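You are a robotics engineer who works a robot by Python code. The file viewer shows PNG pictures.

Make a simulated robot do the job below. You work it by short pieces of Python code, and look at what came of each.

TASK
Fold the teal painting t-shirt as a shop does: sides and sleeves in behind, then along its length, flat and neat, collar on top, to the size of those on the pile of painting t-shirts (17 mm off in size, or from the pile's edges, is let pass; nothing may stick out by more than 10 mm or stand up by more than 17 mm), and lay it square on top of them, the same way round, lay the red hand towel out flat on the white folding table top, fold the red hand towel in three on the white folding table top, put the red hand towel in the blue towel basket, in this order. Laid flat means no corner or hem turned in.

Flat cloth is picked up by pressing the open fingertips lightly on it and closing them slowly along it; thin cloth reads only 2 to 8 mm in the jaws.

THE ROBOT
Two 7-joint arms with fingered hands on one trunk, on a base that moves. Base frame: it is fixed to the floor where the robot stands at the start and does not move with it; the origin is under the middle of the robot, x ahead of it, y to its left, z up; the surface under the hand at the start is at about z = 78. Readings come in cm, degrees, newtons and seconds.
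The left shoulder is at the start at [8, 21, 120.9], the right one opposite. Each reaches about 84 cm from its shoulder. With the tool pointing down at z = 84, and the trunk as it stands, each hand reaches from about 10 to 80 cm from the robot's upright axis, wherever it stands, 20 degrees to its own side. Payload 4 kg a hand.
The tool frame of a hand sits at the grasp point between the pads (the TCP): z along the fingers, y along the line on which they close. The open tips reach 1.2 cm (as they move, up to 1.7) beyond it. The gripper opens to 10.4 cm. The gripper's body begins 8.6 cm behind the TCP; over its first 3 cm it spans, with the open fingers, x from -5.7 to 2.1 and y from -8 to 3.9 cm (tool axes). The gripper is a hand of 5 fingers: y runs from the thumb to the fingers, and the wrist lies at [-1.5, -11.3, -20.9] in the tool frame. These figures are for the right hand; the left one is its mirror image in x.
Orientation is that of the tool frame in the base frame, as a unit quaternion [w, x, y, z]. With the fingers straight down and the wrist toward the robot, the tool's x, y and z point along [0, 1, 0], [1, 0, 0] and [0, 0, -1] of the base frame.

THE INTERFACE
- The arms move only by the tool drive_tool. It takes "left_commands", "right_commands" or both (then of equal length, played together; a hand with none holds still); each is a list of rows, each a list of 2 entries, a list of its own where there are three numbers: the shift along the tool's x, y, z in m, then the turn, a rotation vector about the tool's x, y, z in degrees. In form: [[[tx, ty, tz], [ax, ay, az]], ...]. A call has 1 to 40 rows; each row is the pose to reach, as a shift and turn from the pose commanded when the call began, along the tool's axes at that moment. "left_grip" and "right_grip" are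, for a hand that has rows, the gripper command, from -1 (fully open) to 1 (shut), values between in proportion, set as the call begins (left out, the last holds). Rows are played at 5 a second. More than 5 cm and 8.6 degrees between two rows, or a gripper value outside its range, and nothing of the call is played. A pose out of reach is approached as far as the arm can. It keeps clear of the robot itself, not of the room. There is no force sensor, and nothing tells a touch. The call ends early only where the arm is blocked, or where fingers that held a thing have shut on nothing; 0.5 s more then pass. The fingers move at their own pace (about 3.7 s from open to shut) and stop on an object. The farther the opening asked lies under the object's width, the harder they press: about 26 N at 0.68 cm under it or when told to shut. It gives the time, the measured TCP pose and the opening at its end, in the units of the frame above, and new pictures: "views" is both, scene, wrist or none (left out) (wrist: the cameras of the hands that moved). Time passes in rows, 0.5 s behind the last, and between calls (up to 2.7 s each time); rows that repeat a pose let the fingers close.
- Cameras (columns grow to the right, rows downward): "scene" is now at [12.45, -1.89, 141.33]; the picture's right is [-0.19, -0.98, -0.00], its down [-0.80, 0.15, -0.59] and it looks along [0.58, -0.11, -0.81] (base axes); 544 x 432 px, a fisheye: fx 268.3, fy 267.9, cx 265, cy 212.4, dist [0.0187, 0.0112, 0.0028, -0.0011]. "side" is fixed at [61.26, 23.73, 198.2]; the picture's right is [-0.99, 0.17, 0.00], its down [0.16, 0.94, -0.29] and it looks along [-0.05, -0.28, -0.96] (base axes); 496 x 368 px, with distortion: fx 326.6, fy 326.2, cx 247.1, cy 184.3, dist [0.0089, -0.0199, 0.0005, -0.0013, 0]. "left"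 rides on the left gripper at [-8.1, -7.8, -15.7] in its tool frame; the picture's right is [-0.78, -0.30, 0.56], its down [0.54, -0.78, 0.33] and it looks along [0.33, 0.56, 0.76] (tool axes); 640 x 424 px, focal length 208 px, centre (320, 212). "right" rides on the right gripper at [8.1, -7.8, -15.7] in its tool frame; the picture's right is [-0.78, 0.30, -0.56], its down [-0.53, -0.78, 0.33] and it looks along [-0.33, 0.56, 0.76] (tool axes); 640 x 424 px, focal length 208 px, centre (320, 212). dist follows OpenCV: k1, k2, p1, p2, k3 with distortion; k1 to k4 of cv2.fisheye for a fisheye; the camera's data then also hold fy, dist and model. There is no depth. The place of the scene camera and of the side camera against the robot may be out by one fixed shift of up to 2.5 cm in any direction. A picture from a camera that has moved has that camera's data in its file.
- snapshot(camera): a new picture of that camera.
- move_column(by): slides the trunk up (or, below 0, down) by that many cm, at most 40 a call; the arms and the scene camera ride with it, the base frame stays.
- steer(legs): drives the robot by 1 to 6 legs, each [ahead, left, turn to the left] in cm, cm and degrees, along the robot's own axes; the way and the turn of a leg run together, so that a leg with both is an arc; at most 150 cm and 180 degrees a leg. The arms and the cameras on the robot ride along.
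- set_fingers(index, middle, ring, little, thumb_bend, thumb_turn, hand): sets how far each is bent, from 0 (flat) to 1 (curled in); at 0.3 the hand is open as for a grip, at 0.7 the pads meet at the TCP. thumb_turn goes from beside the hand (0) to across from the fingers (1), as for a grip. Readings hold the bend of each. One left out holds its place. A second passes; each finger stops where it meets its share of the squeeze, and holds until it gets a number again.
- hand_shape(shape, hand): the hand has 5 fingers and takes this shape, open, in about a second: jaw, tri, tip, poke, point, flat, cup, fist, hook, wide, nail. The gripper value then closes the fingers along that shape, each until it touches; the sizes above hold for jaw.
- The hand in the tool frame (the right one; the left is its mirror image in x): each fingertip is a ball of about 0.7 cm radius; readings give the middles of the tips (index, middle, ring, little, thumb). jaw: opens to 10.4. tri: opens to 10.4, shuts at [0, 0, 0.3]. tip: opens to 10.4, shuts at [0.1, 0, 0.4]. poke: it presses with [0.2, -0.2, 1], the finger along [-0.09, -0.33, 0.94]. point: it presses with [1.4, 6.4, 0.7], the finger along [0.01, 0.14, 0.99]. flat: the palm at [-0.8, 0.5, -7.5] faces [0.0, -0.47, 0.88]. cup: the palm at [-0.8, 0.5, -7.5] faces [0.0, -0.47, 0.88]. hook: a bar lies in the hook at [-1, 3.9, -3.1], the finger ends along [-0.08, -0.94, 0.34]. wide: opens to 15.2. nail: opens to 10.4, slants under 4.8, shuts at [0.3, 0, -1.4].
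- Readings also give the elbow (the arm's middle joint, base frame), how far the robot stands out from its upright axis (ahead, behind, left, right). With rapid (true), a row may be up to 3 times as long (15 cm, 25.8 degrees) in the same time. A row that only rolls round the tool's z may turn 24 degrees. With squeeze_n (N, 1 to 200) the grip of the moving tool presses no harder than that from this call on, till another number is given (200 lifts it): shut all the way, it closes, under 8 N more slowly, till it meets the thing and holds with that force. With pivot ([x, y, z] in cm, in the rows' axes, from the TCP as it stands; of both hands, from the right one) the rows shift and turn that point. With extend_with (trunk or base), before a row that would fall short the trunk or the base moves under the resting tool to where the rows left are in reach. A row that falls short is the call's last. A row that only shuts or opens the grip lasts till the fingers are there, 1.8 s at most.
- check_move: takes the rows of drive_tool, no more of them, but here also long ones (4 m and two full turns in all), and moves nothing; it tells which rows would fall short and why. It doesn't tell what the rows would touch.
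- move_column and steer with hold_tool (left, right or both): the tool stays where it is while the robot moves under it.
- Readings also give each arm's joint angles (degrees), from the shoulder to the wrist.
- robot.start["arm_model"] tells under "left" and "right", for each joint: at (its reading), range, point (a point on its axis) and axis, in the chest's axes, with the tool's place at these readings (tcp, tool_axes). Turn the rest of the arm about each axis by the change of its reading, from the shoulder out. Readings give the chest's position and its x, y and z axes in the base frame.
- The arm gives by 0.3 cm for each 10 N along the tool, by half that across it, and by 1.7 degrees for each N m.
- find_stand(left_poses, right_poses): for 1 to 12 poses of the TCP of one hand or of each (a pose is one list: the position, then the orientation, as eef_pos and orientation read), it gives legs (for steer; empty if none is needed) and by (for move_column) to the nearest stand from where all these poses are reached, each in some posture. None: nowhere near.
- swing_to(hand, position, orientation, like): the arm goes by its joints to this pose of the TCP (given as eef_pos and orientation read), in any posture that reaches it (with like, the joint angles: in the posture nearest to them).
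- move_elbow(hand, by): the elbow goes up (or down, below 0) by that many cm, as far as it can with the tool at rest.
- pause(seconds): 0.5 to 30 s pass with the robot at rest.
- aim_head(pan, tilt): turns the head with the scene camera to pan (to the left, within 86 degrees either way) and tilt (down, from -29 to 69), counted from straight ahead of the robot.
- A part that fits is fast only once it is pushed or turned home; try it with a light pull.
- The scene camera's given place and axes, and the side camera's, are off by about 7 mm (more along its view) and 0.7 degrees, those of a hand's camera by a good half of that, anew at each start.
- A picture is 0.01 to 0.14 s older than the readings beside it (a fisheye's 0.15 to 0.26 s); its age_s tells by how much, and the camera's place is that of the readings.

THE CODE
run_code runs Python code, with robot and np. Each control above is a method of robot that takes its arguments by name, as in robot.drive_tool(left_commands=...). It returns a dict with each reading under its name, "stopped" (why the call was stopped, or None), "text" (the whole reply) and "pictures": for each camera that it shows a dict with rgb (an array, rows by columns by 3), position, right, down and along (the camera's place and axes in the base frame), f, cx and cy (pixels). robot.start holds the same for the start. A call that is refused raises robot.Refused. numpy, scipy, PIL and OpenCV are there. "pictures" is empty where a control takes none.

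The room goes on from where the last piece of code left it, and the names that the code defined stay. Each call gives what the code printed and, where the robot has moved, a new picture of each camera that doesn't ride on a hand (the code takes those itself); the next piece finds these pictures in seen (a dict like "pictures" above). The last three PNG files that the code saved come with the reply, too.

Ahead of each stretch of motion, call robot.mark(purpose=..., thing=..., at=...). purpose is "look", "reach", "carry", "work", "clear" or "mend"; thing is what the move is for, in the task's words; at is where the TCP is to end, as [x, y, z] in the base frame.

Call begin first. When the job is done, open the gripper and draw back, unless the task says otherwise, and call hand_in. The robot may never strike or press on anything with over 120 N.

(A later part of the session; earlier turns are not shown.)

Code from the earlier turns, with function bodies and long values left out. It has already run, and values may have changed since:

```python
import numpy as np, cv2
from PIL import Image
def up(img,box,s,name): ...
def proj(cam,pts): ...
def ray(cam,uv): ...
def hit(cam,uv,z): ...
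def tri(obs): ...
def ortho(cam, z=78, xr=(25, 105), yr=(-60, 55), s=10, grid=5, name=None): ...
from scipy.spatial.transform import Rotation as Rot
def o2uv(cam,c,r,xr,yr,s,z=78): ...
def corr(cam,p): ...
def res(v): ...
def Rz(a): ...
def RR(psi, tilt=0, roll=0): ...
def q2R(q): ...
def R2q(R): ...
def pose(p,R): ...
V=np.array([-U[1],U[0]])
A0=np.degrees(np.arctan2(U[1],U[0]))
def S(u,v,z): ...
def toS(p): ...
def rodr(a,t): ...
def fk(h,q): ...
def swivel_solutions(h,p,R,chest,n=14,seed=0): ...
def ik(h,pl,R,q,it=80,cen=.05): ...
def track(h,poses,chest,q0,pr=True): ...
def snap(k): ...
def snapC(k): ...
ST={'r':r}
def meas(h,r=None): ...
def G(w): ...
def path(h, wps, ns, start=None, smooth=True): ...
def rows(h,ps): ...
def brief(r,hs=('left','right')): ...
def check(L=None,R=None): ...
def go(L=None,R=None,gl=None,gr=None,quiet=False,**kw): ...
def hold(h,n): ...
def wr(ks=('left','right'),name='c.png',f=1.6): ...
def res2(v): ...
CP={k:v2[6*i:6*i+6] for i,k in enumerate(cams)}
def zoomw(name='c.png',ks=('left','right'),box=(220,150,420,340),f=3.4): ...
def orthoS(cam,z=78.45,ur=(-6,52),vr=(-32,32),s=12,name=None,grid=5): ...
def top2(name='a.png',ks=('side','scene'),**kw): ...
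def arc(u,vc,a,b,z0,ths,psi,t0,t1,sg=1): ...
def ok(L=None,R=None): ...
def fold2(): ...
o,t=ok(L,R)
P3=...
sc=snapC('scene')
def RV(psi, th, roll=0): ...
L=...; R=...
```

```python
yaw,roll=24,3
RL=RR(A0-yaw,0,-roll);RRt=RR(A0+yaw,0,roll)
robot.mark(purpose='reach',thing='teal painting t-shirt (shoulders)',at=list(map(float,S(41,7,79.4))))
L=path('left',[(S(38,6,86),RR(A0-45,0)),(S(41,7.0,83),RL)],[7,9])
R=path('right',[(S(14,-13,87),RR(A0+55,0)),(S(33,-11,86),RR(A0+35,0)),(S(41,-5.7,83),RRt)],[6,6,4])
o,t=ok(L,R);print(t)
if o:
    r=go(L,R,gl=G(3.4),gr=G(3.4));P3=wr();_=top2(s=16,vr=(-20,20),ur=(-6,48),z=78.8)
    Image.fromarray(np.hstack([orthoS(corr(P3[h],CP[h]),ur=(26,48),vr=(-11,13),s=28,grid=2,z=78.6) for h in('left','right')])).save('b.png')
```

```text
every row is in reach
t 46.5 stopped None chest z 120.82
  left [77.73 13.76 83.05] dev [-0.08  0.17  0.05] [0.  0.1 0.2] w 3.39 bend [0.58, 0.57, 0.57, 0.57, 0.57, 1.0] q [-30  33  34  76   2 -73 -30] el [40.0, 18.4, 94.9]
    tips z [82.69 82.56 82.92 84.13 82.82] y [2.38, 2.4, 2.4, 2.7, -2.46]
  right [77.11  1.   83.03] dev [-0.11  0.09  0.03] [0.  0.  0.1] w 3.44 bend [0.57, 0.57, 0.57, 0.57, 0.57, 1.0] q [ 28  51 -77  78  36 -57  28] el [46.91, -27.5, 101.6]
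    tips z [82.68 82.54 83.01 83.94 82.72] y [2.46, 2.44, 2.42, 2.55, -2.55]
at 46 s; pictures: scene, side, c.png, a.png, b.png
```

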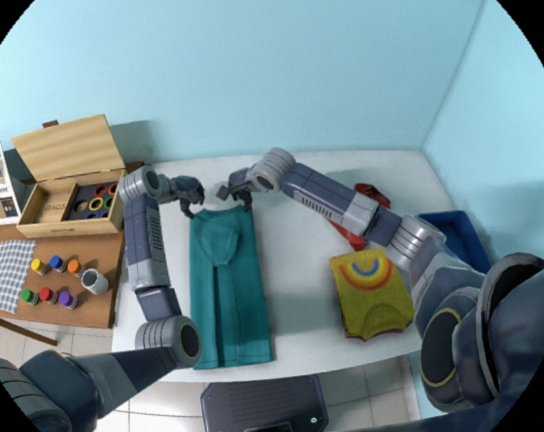

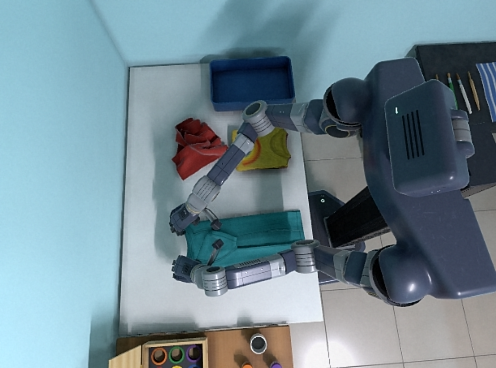

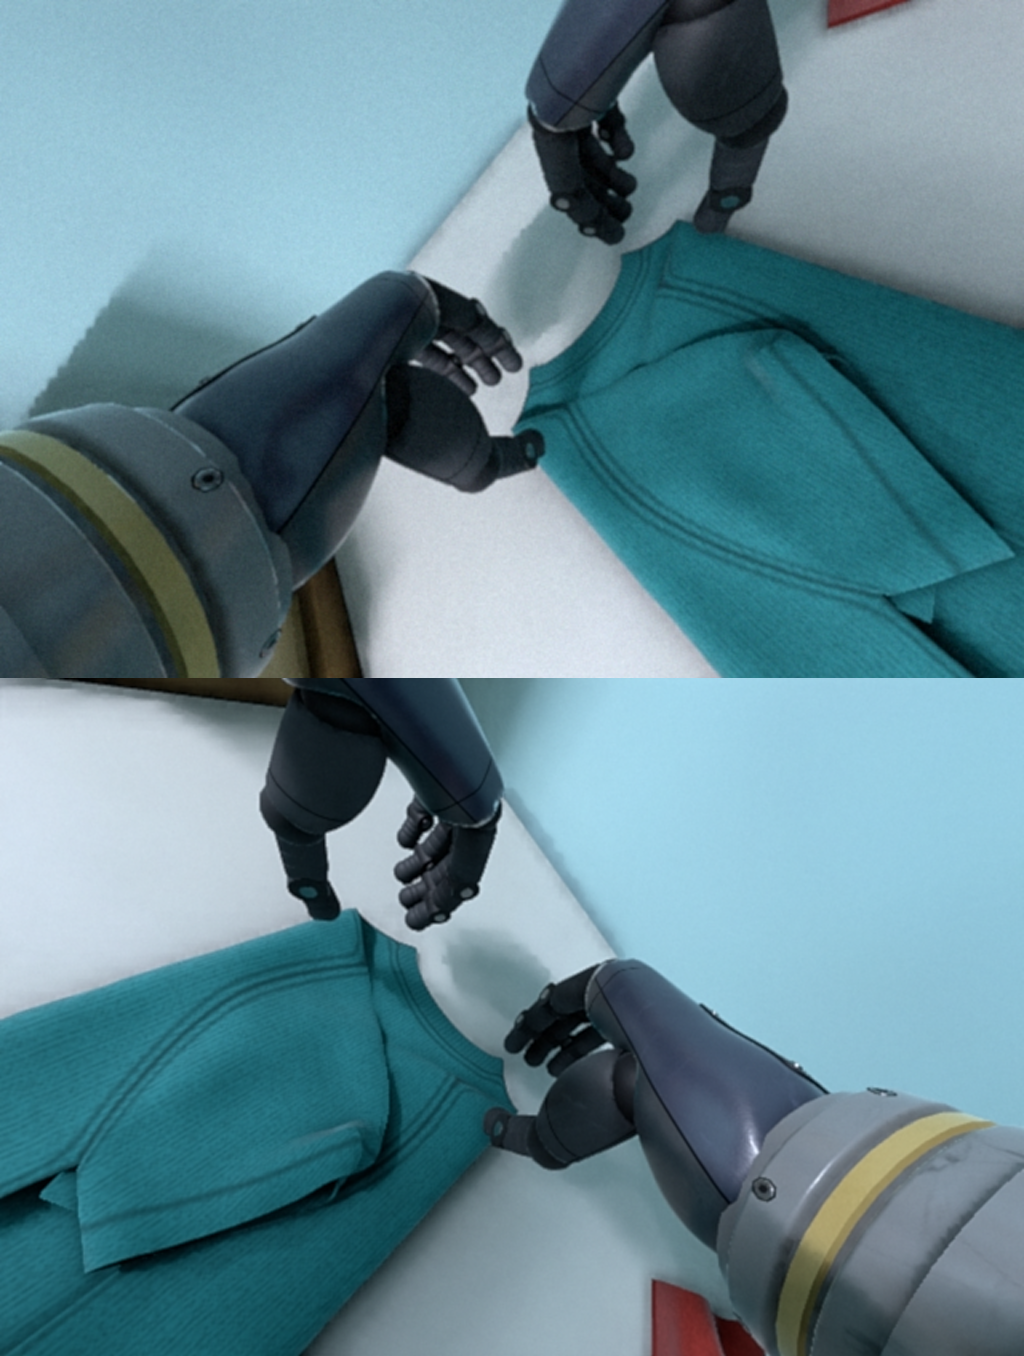

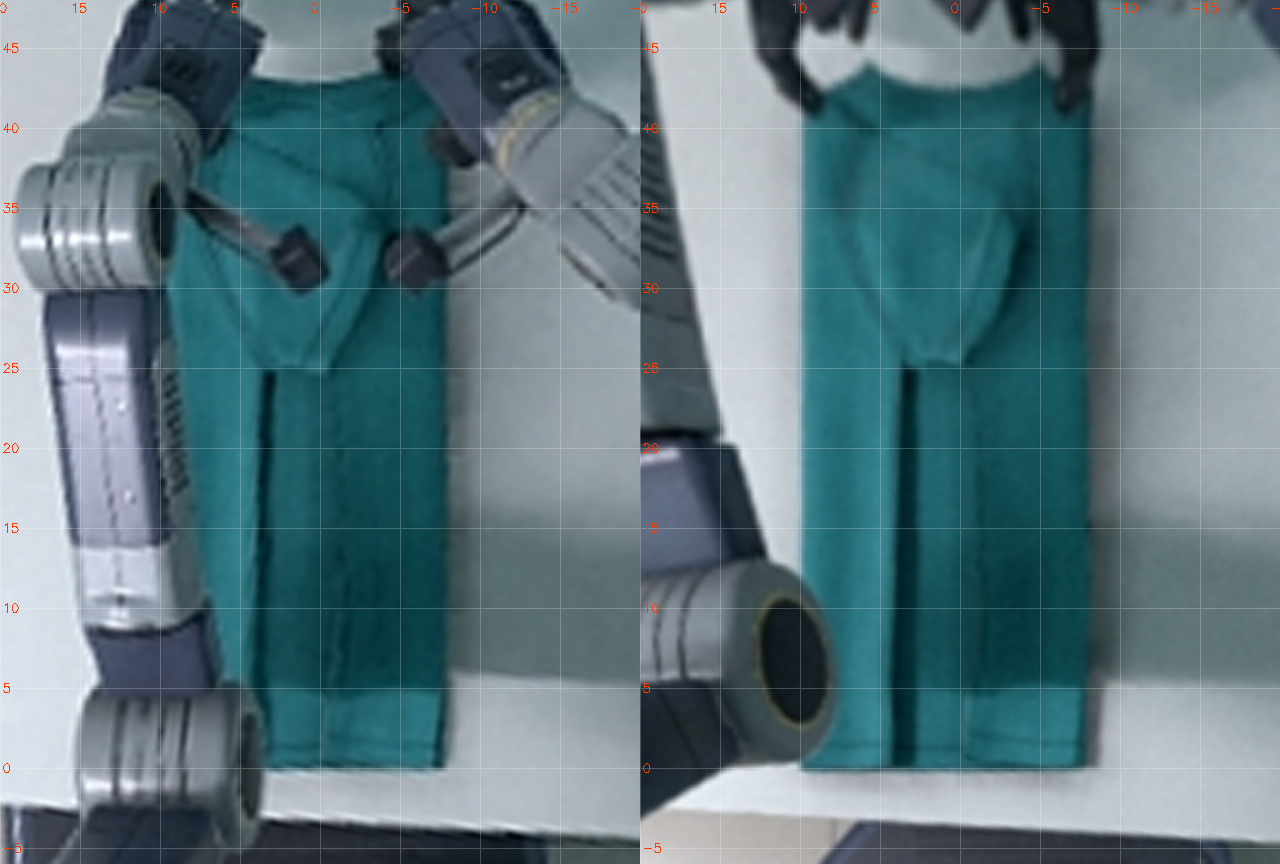

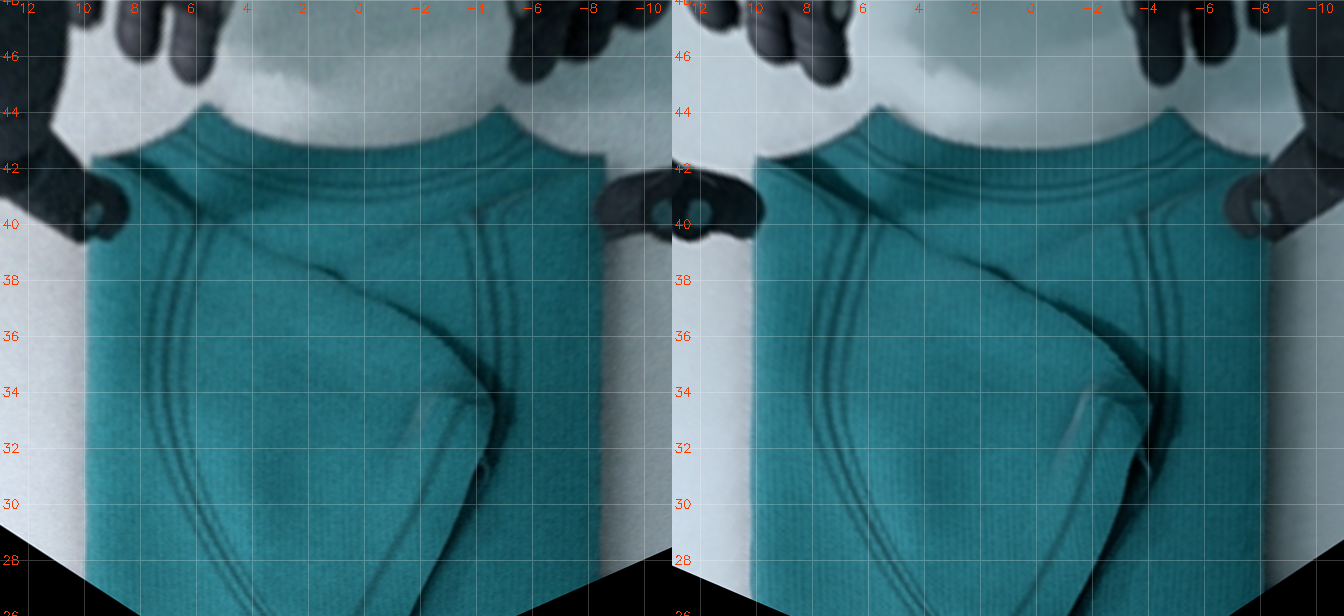

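```python
RL=RR(A0-yaw,-2,-roll);RRt=RR(A0+yaw,-2,roll)
pL=S(40.8,6.5,79.25);pR=S(40.8,-5.8,79.25)
L=path('left',[(pL+[0,0,.6],RL),(pL,RL)],[3,2]);R=path('right',[(pR+[0,0,.6],RRt),(pR,RRt)],[3,2])
o,t=ok(L,R);print(t)
if o:
    r=go(L,R);P3=zoomw(box=(220,130,420,330))
```

```text
every row is in reach
t 47.7 stopped None chest z 120.83
  left [77.52 13.25 79.46] dev [-0.07  0.15  0.21] [-0.  -0.2  0.1] w 3.39 bend [0.58, 0.57, 0.57, 0.57, 0.57, 1.0] q [-30  32  34  71   2 -68 -30] el [39.5, 18.7, 94.6]
    tips z [79.03 78.91 79.26 80.46 79.3 ] y [2.38, 2.4, 2.4, 2.7, -2.46]
  right [76.93  0.96 79.43] dev [-0.09  0.14  0.18] [-0.1 -0.3  0.1] w 3.47 bend [0.57, 0.57, 0.57, 0.57, 0.57, 1.0] q [ 26  49 -78  72  35 -54  26] el [46.5, -26.6, 100.7]
    tips z [79.   78.87 79.35 80.28 79.2 ] y [2.46, 2.44, 2.42, 2.55, -2.55]
at 48 s; pictures: scene, side, c.png
```

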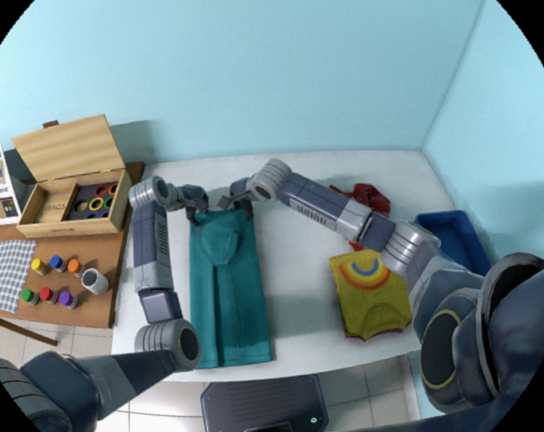

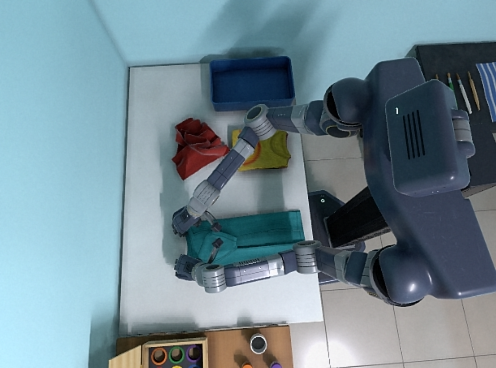

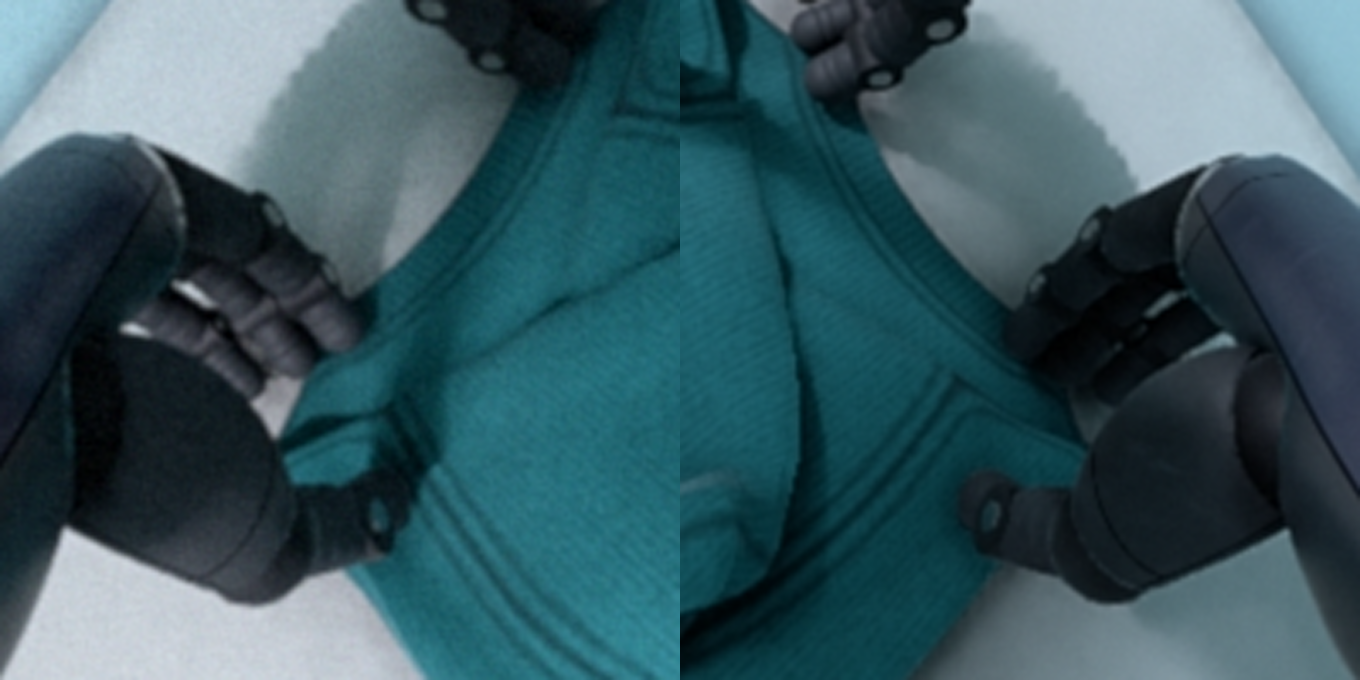

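```python
robot.mark(purpose='work',thing='teal painting t-shirt (fold along its length)',at=list(map(float,S(3,6.5,82))))
pL=S(39.4,6.5,79.3);pR=S(39.4,-5.8,79.3)
L=path('left',[(pL,RL)],[4]);L+=[L[-1]]*4;R=path('right',[(pR,RRt)],[4]);R+=[R[-1]]*4
r=go(L,R,gl=1,gr=1);P3=zoomw(name='b.png',box=(220,130,420,330))
def both(wp,ns,vl,vr):
    return path('left',[(S(u,vl,z),RV(A0-yaw,th,-roll)) for u,z,th in wp],ns),path('right',[(S(u,vr,z),RV(A0+yaw,th,roll)) for u,z,th in wp],ns)
L,R=both([(37.6,82.6,2),(33.5,86.5,8),(28,89,14)],[3,3,3],6.6,-5.8)
o,t=ok(L,R);print(t)
if o:
    r=go(L,R);P3=wr();_=top2(s=16,vr=(-20,20),ur=(-6,48),z=78.8)
```

```text
t 50.0 stopped None chest z 120.84
  left [76.14 13.26 79.54] dev [-0.05  0.09  0.24] [ 0.  -0.1 -0. ] w 0.0 bend [0.69, 0.7, 0.72, 0.72, 0.7, 1.0] q [-31  30  34  74   3 -70 -29] el [38.4, 19.0, 94.0]
    tips z [79.06 79.01 79.42 80.52 79.14] y [0.35, 0.54, -0.01, 0.19, -1.0]
  right [75.49  1.1  79.54] dev [-0.13  0.22  0.24] [-0.  -0.2  0.2] w 0.0 bend [0.69, 0.71, 0.72, 0.72, 0.7, 1.0] q [ 28  48 -80  76  34 -55  28] el [45.9, -27.2, 100.4]
    tips z [79.17 79.08 79.35 80.53 79.21] y [0.45, 0.43, 0.02, 0.12, -1.14]
every row is in reach
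t 52.9 stopped None chest z 120.83
  left [64.82 13.89 89.09] dev [0.01 0.09 0.09] [ 0.1 -0.1  0. ] w 0.0 bend [0.69, 0.7, 0.72, 0.72, 0.7, 1.0] q [-44   2  31 118   9 -70 -15] el [26.1, 26.9, 90.8]
    tips z [88.63 88.83 89.25 90.53 88.58] y [0.35, 0.53, -0.01, 0.19, -0.79]
  right [64.19  1.49 89.  ] dev [-0.04  0.08  0.  ] [-0.2  0.2 -0.1] w 0.0 bend [0.67, 0.71, 0.72, 0.72, 0.7, 1.0] q [ 51  36 -98 117   4 -70  40] el [37.2, -30.1, 96.7]
    tips z [88.59 88.75 89.09 90.42 88.53] y [0.53, 0.35, 0.02, 0.12, -1.02]
at 53 s; pictures: scene, side, b.png, c.png, a.png
```

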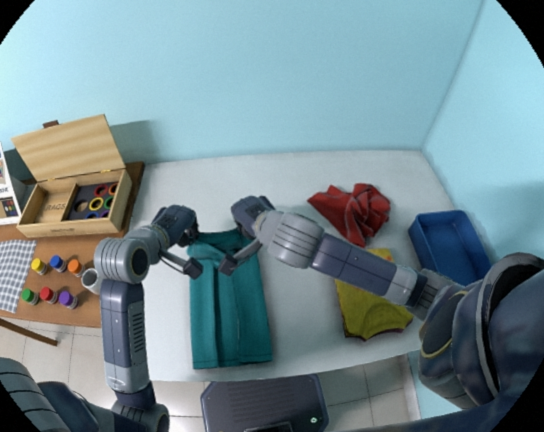

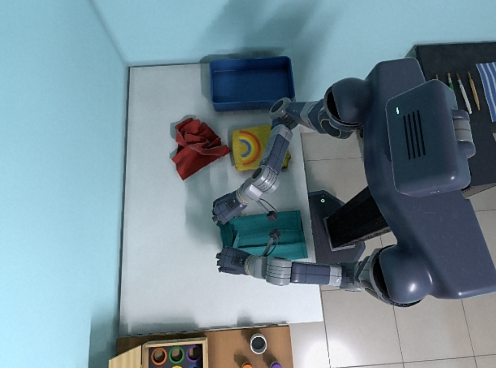

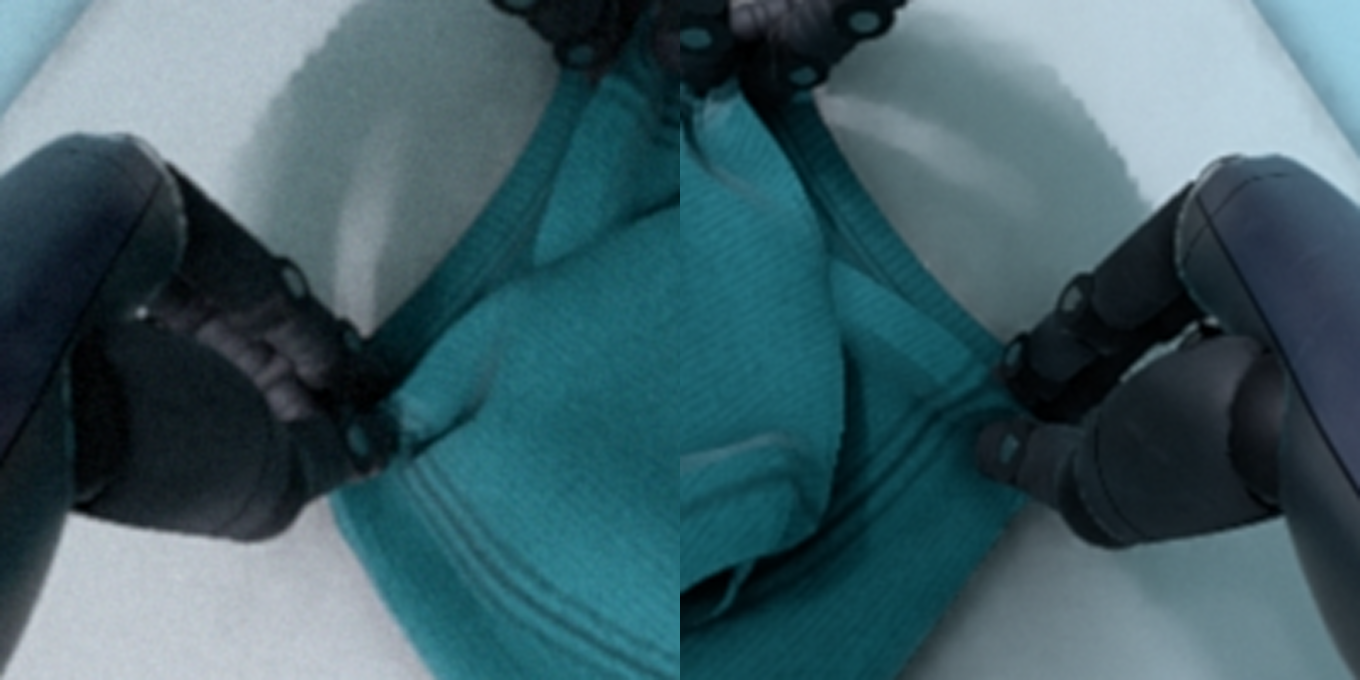

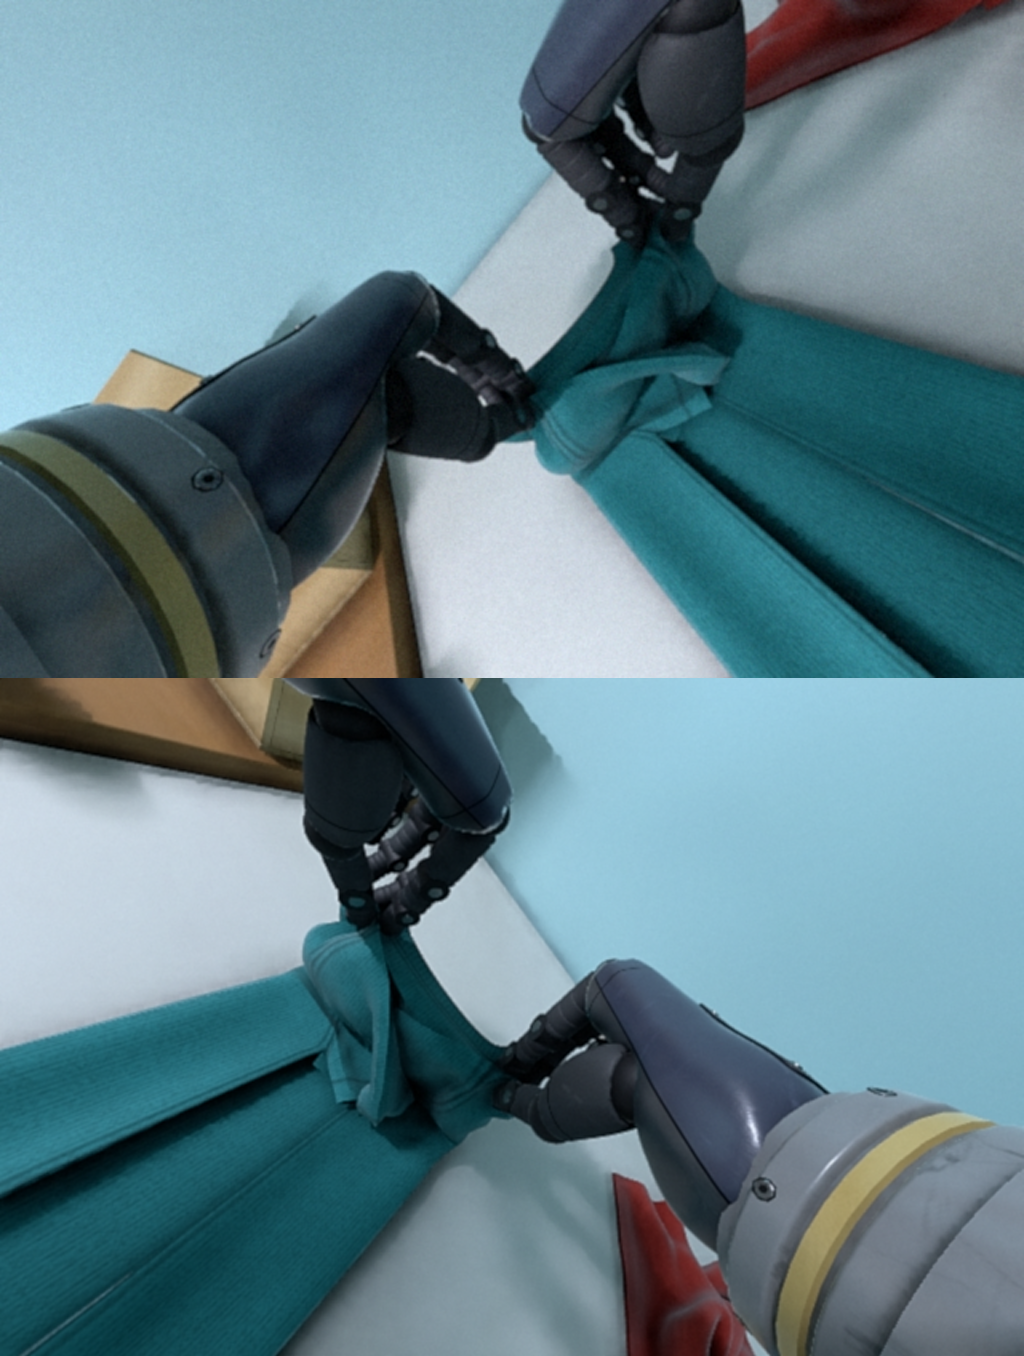

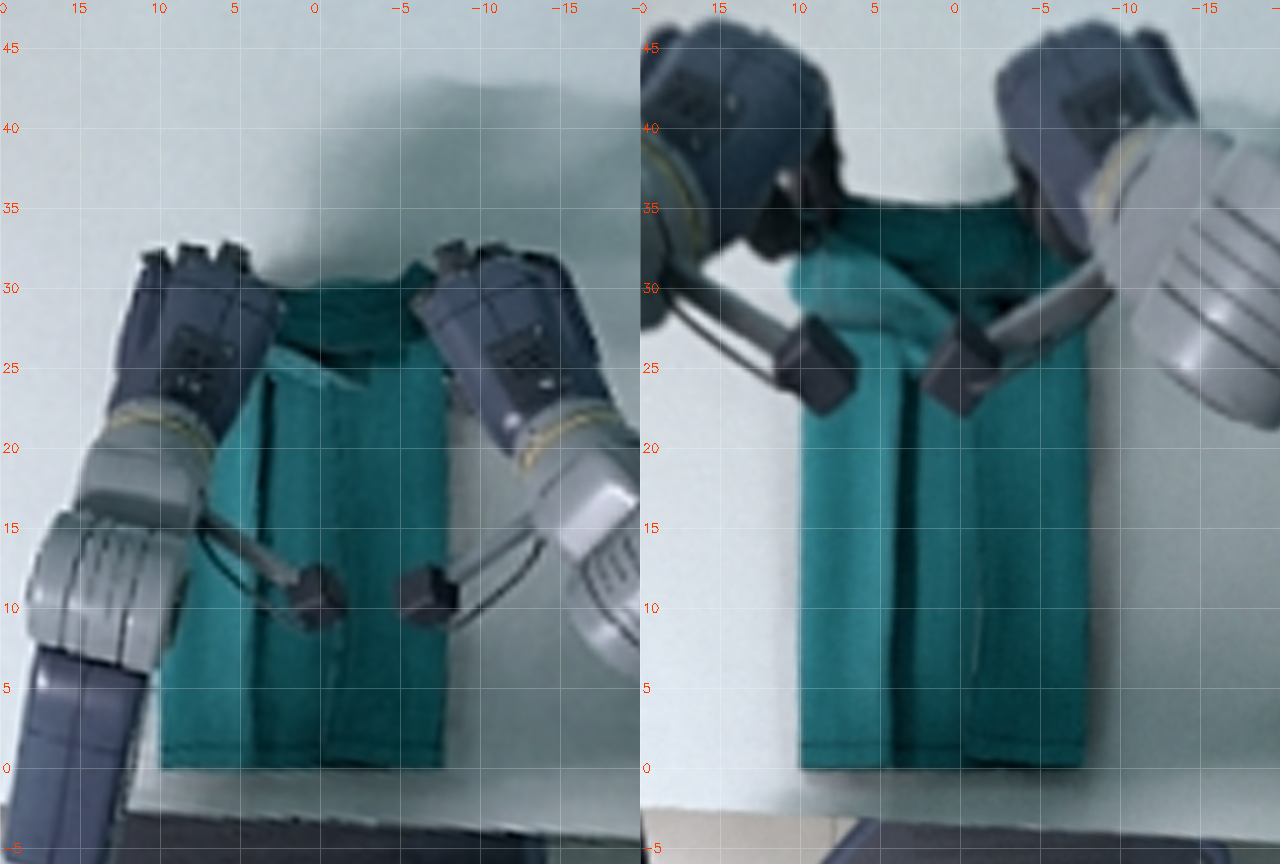

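```python
r=robot.steer(legs=[[-20,0.9,0]]);ST['r']=r
CMD={h:meas(h) for h in('left','right')}
brief(r);print(r['robot x, y, heading'],toS(CMD['left'][0]),toS(CMD['right'][0]))
P3=wr();_=top2(s=16,vr=(-20,20),ur=(-6,48),z=78.8)
```

```text
t 55.5 stopped None chest z 120.83
  left [44.76 14.81 89.1 ] dev [0. 0. 0.] [0. 0. 0.] w 0.0 bend [0.69, 0.7, 0.72, 0.72, 0.7, 1.0] q [-44   2  31 118   9 -70 -15] el [6.1, 27.7, 90.8]
    tips z [88.64 88.84 89.26 90.54 88.59] y [0.35, 0.53, -0.01, 0.19, -0.79]
  right [44.11  2.42 89.  ] dev [0. 0. 0.] [0. 0. 0.] w 0.0 bend [0.68, 0.71, 0.72, 0.72, 0.7, 1.0] q [ 50  36 -98 117   4 -70  40] el [17.2, -29.2, 96.7]
    tips z [88.59 88.75 89.09 90.42 88.53] y [0.53, 0.35, 0.02, 0.12, -1.02]
[-0.8, 7.08, -0.0] [7.92473908 6.673171  ] [ 7.85321573 -5.73366116]
at 56 s; pictures: scene, side, c.png, a.png
```

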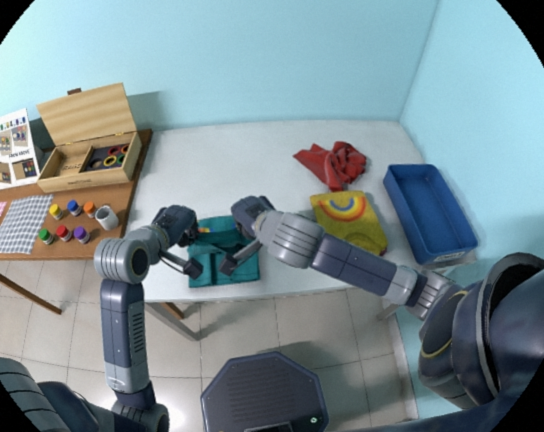

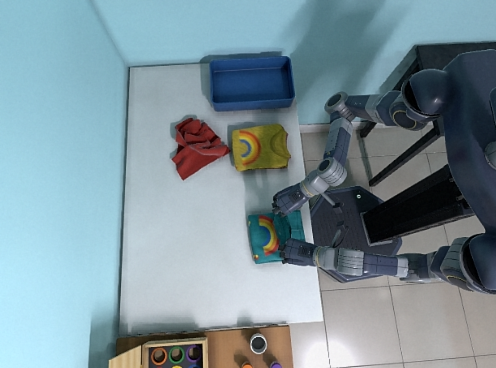

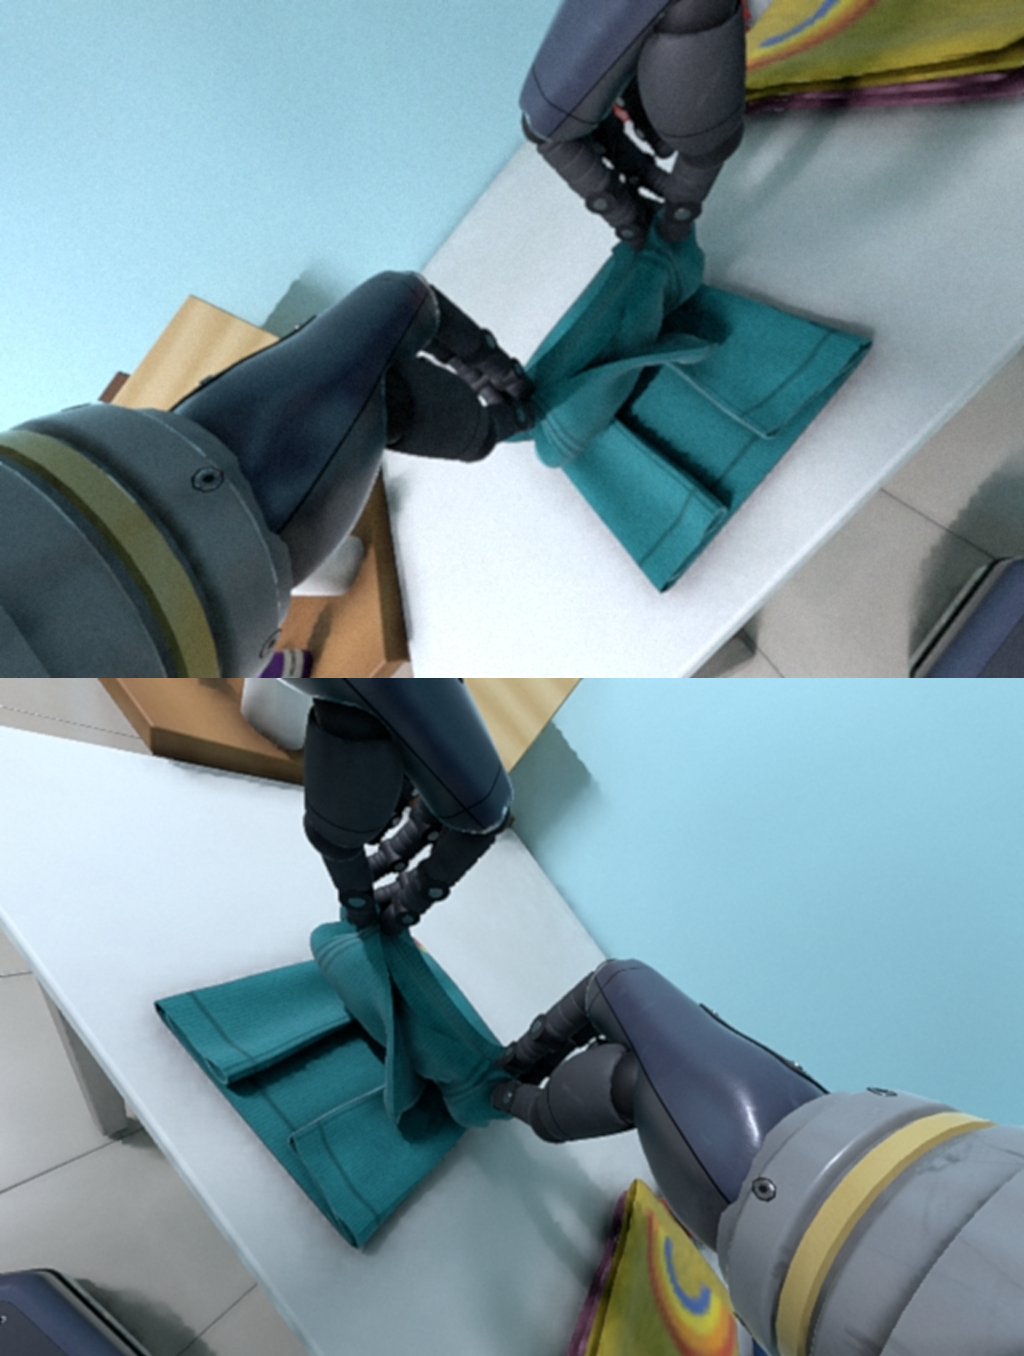

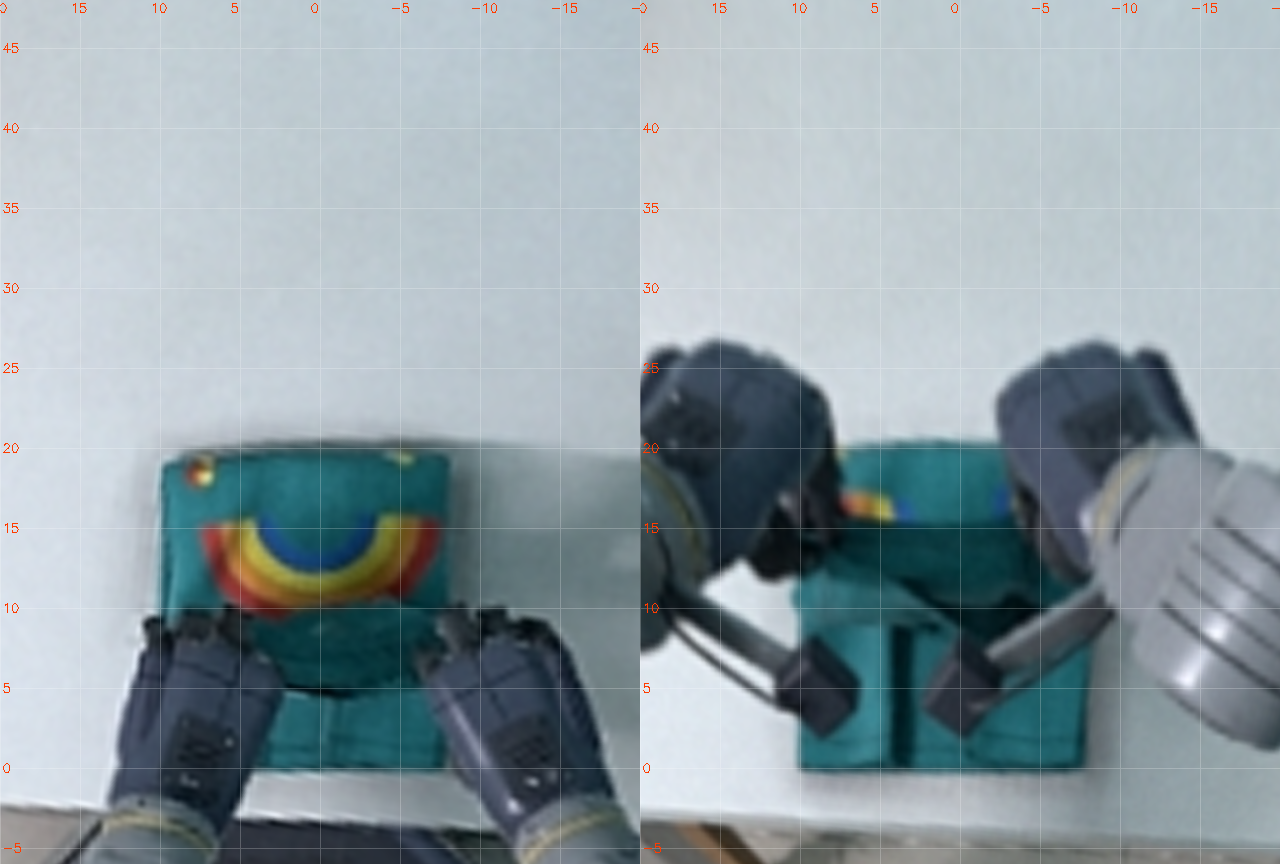

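```python
L,R=both([(11.0,89.0,20)],[4],6.75,-5.6)
o,t=ok(L,R);print(t)
if o:
    r=go(L,R)
    cs={k:snapC(k) for k in ('side','scene')}
    Image.fromarray(np.hstack([orthoS(cs['side'],ur=(-6,28),vr=(-14,14),s=24,grid=2,z=79.5),orthoS(cs['side'],ur=(-6,28),vr=(-48,-20),s=24,grid=2,z=81.2)])).save('a.png')
    P3=wr()
```

```text
every row is in reach
t 57.4 stopped None chest z 120.83
  left [47.77 14.67 88.97] dev [-0.07 -0.07 -0.03] [ 0.1 -0.1  0.1] w 0.0 bend [0.69, 0.7, 0.72, 0.72, 0.7, 1.0] q [-43   2  31 114   9 -61 -18] el [6.3, 27.6, 90.8]
    tips z [88.53 88.82 89.24 90.57 88.4 ] y [0.35, 0.53, -0.01, 0.19, -0.79]
  right [47.27  2.42 88.98] dev [ 0.01  0.01 -0.02] [-0.1 -0.  -0. ] w 0.0 bend [0.68, 0.71, 0.72, 0.72, 0.7, 1.0] q [ 50  36 -98 113  -2 -63  40] el [17.1, -29.0, 96.6]
    tips z [88.61 88.82 89.19 90.55 88.42] y [0.53, 0.35, 0.02, 0.12, -1.02]
at 57 s; pictures: scene, side, a.png, c.png
```

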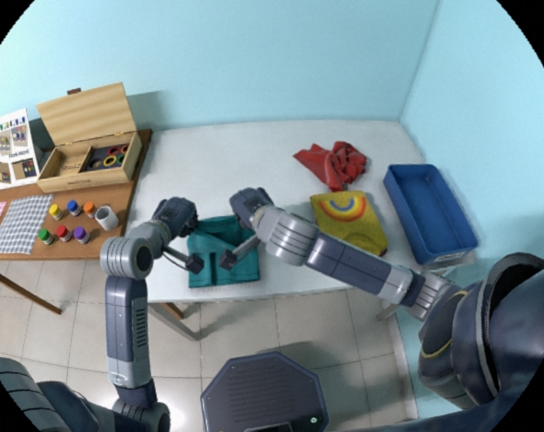

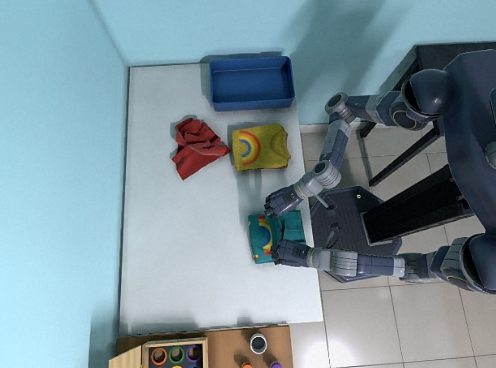

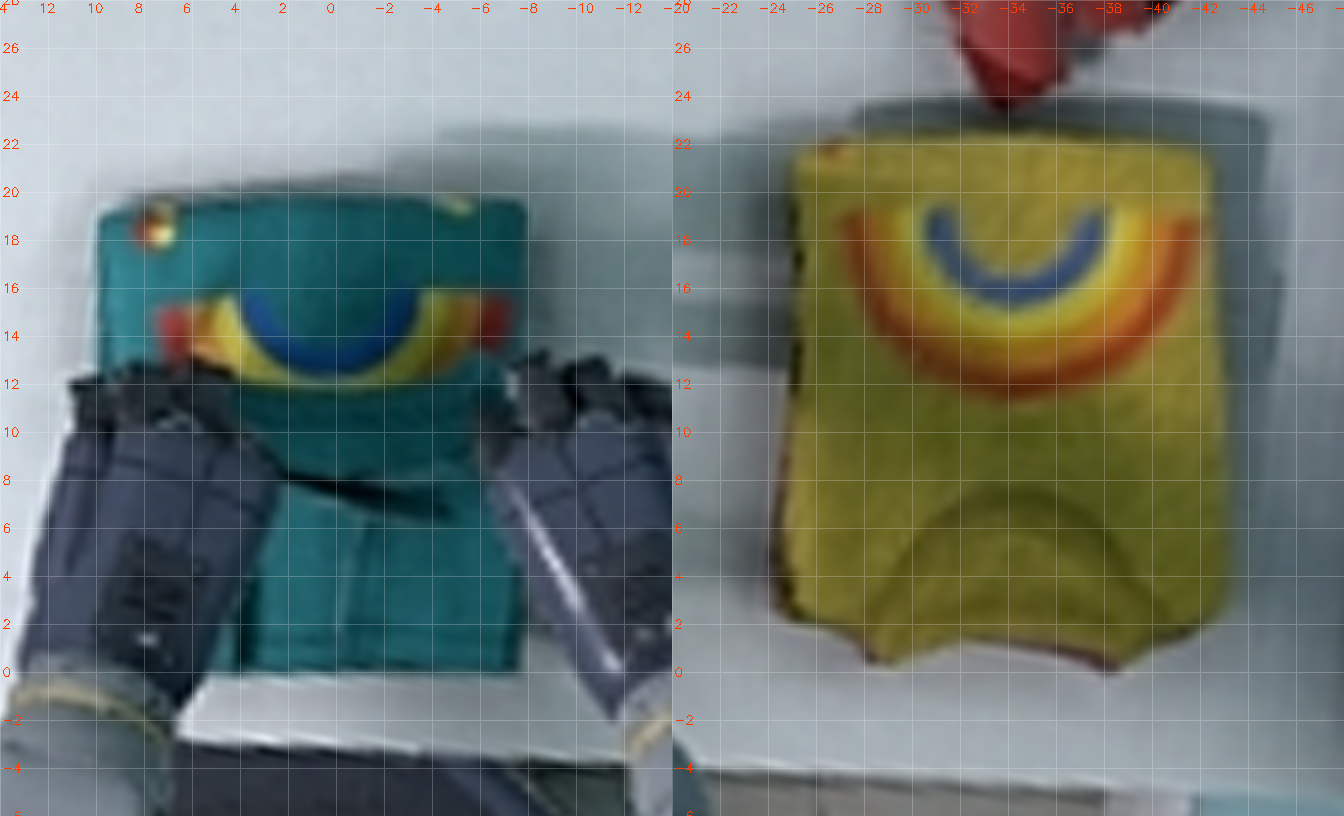

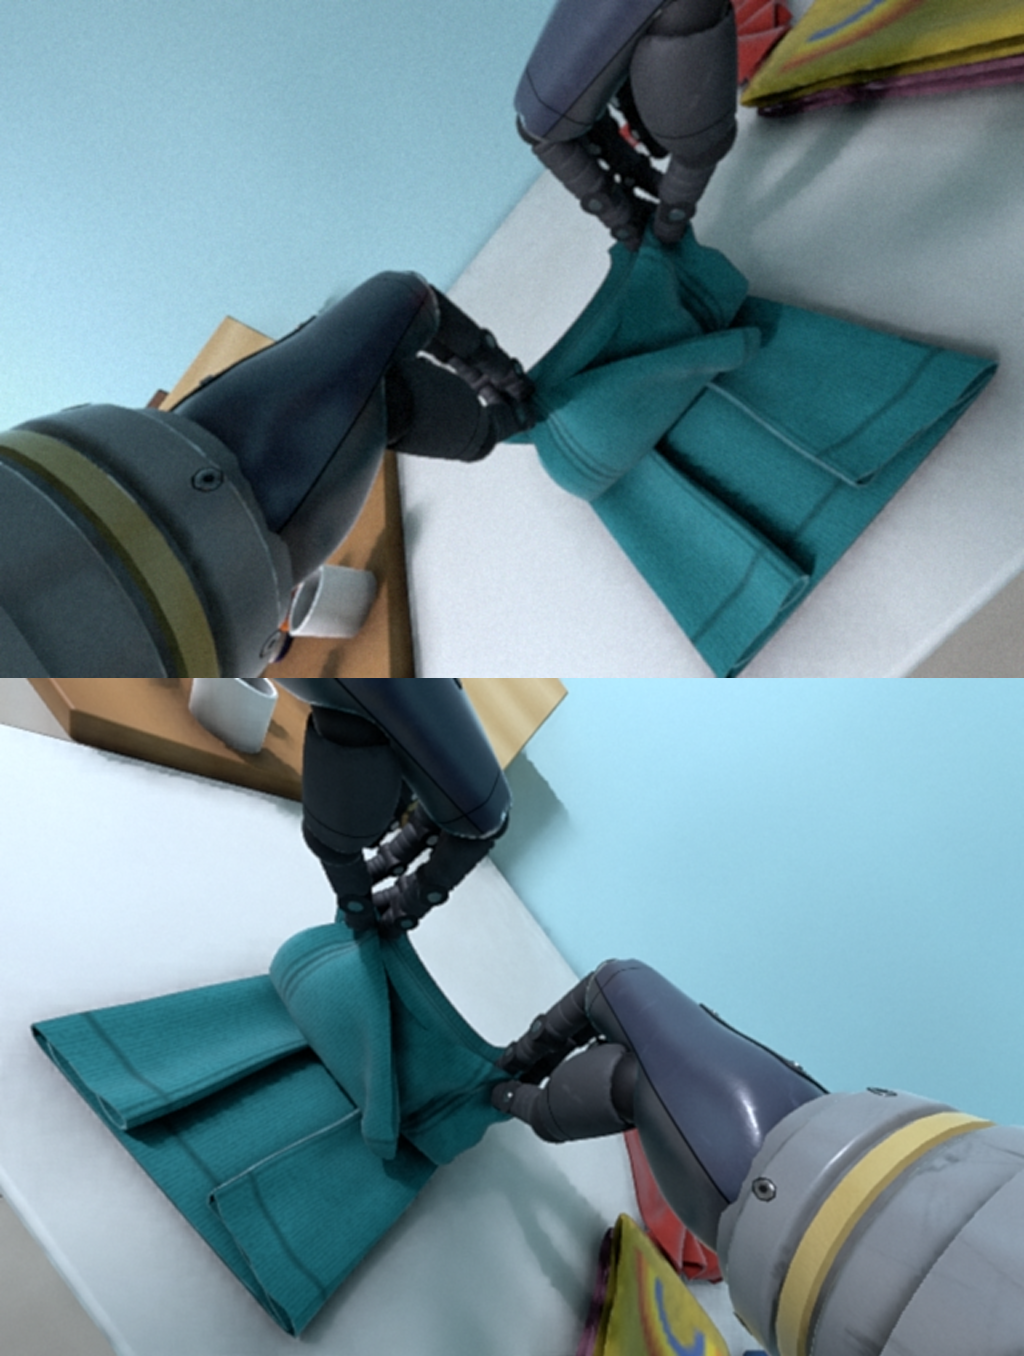

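```python
robot.mark(purpose='mend',thing='teal painting t-shirt (move the fold line back 1.5 cm)',at=list(map(float,S(29,6.75,90.5))))
L,R=both([(16,93.2,16),(22.5,94.3,10),(29,90.5,8)],[3,3,4],6.75,-5.6)
o,t=ok(L,R);print(t)
def look_fold(z=79.5):
    cs={k:snapC(k) for k in ('side','scene')}
    Image.fromarray(np.hstack([orthoS(cs[k],ur=(-8,32),vr=(-14,14),s=22,grid=2,z=z) for k in cs])).save('a.png');return cs
if o:
    r=go(L,R);look_fold();P3=wr()
```

```text
every row is in reach
t 60.0 stopped None chest z 120.8
  left [65.75 13.84 90.53] dev [-0.07 -0.06  0.03] [ 0.3 -0.   0.1] w 0.0 bend [0.69, 0.7, 0.72, 0.72, 0.7, 1.0] q [-24  47  30  67   0 -70 -32] el [25.8, 18.3, 99.0]
    tips z [90.06 90.17 90.58 91.8  90.09] y [0.35, 0.53, -0.01, 0.19, -0.79]
  right [65.24  1.57 90.56] dev [-0.    0.    0.06] [ 0.1  0.  -0. ] w 0.0 bend [0.68, 0.71, 0.72, 0.72, 0.7, 1.0] q [ 21  60 -68  69  39 -55  22] el [30.7, -25.0, 105.3]
    tips z [90.12 90.21 90.52 91.79 90.18] y [0.53, 0.35, 0.02, 0.12, -1.02]
at 61 s; pictures: scene, side, a.png, c.png
```

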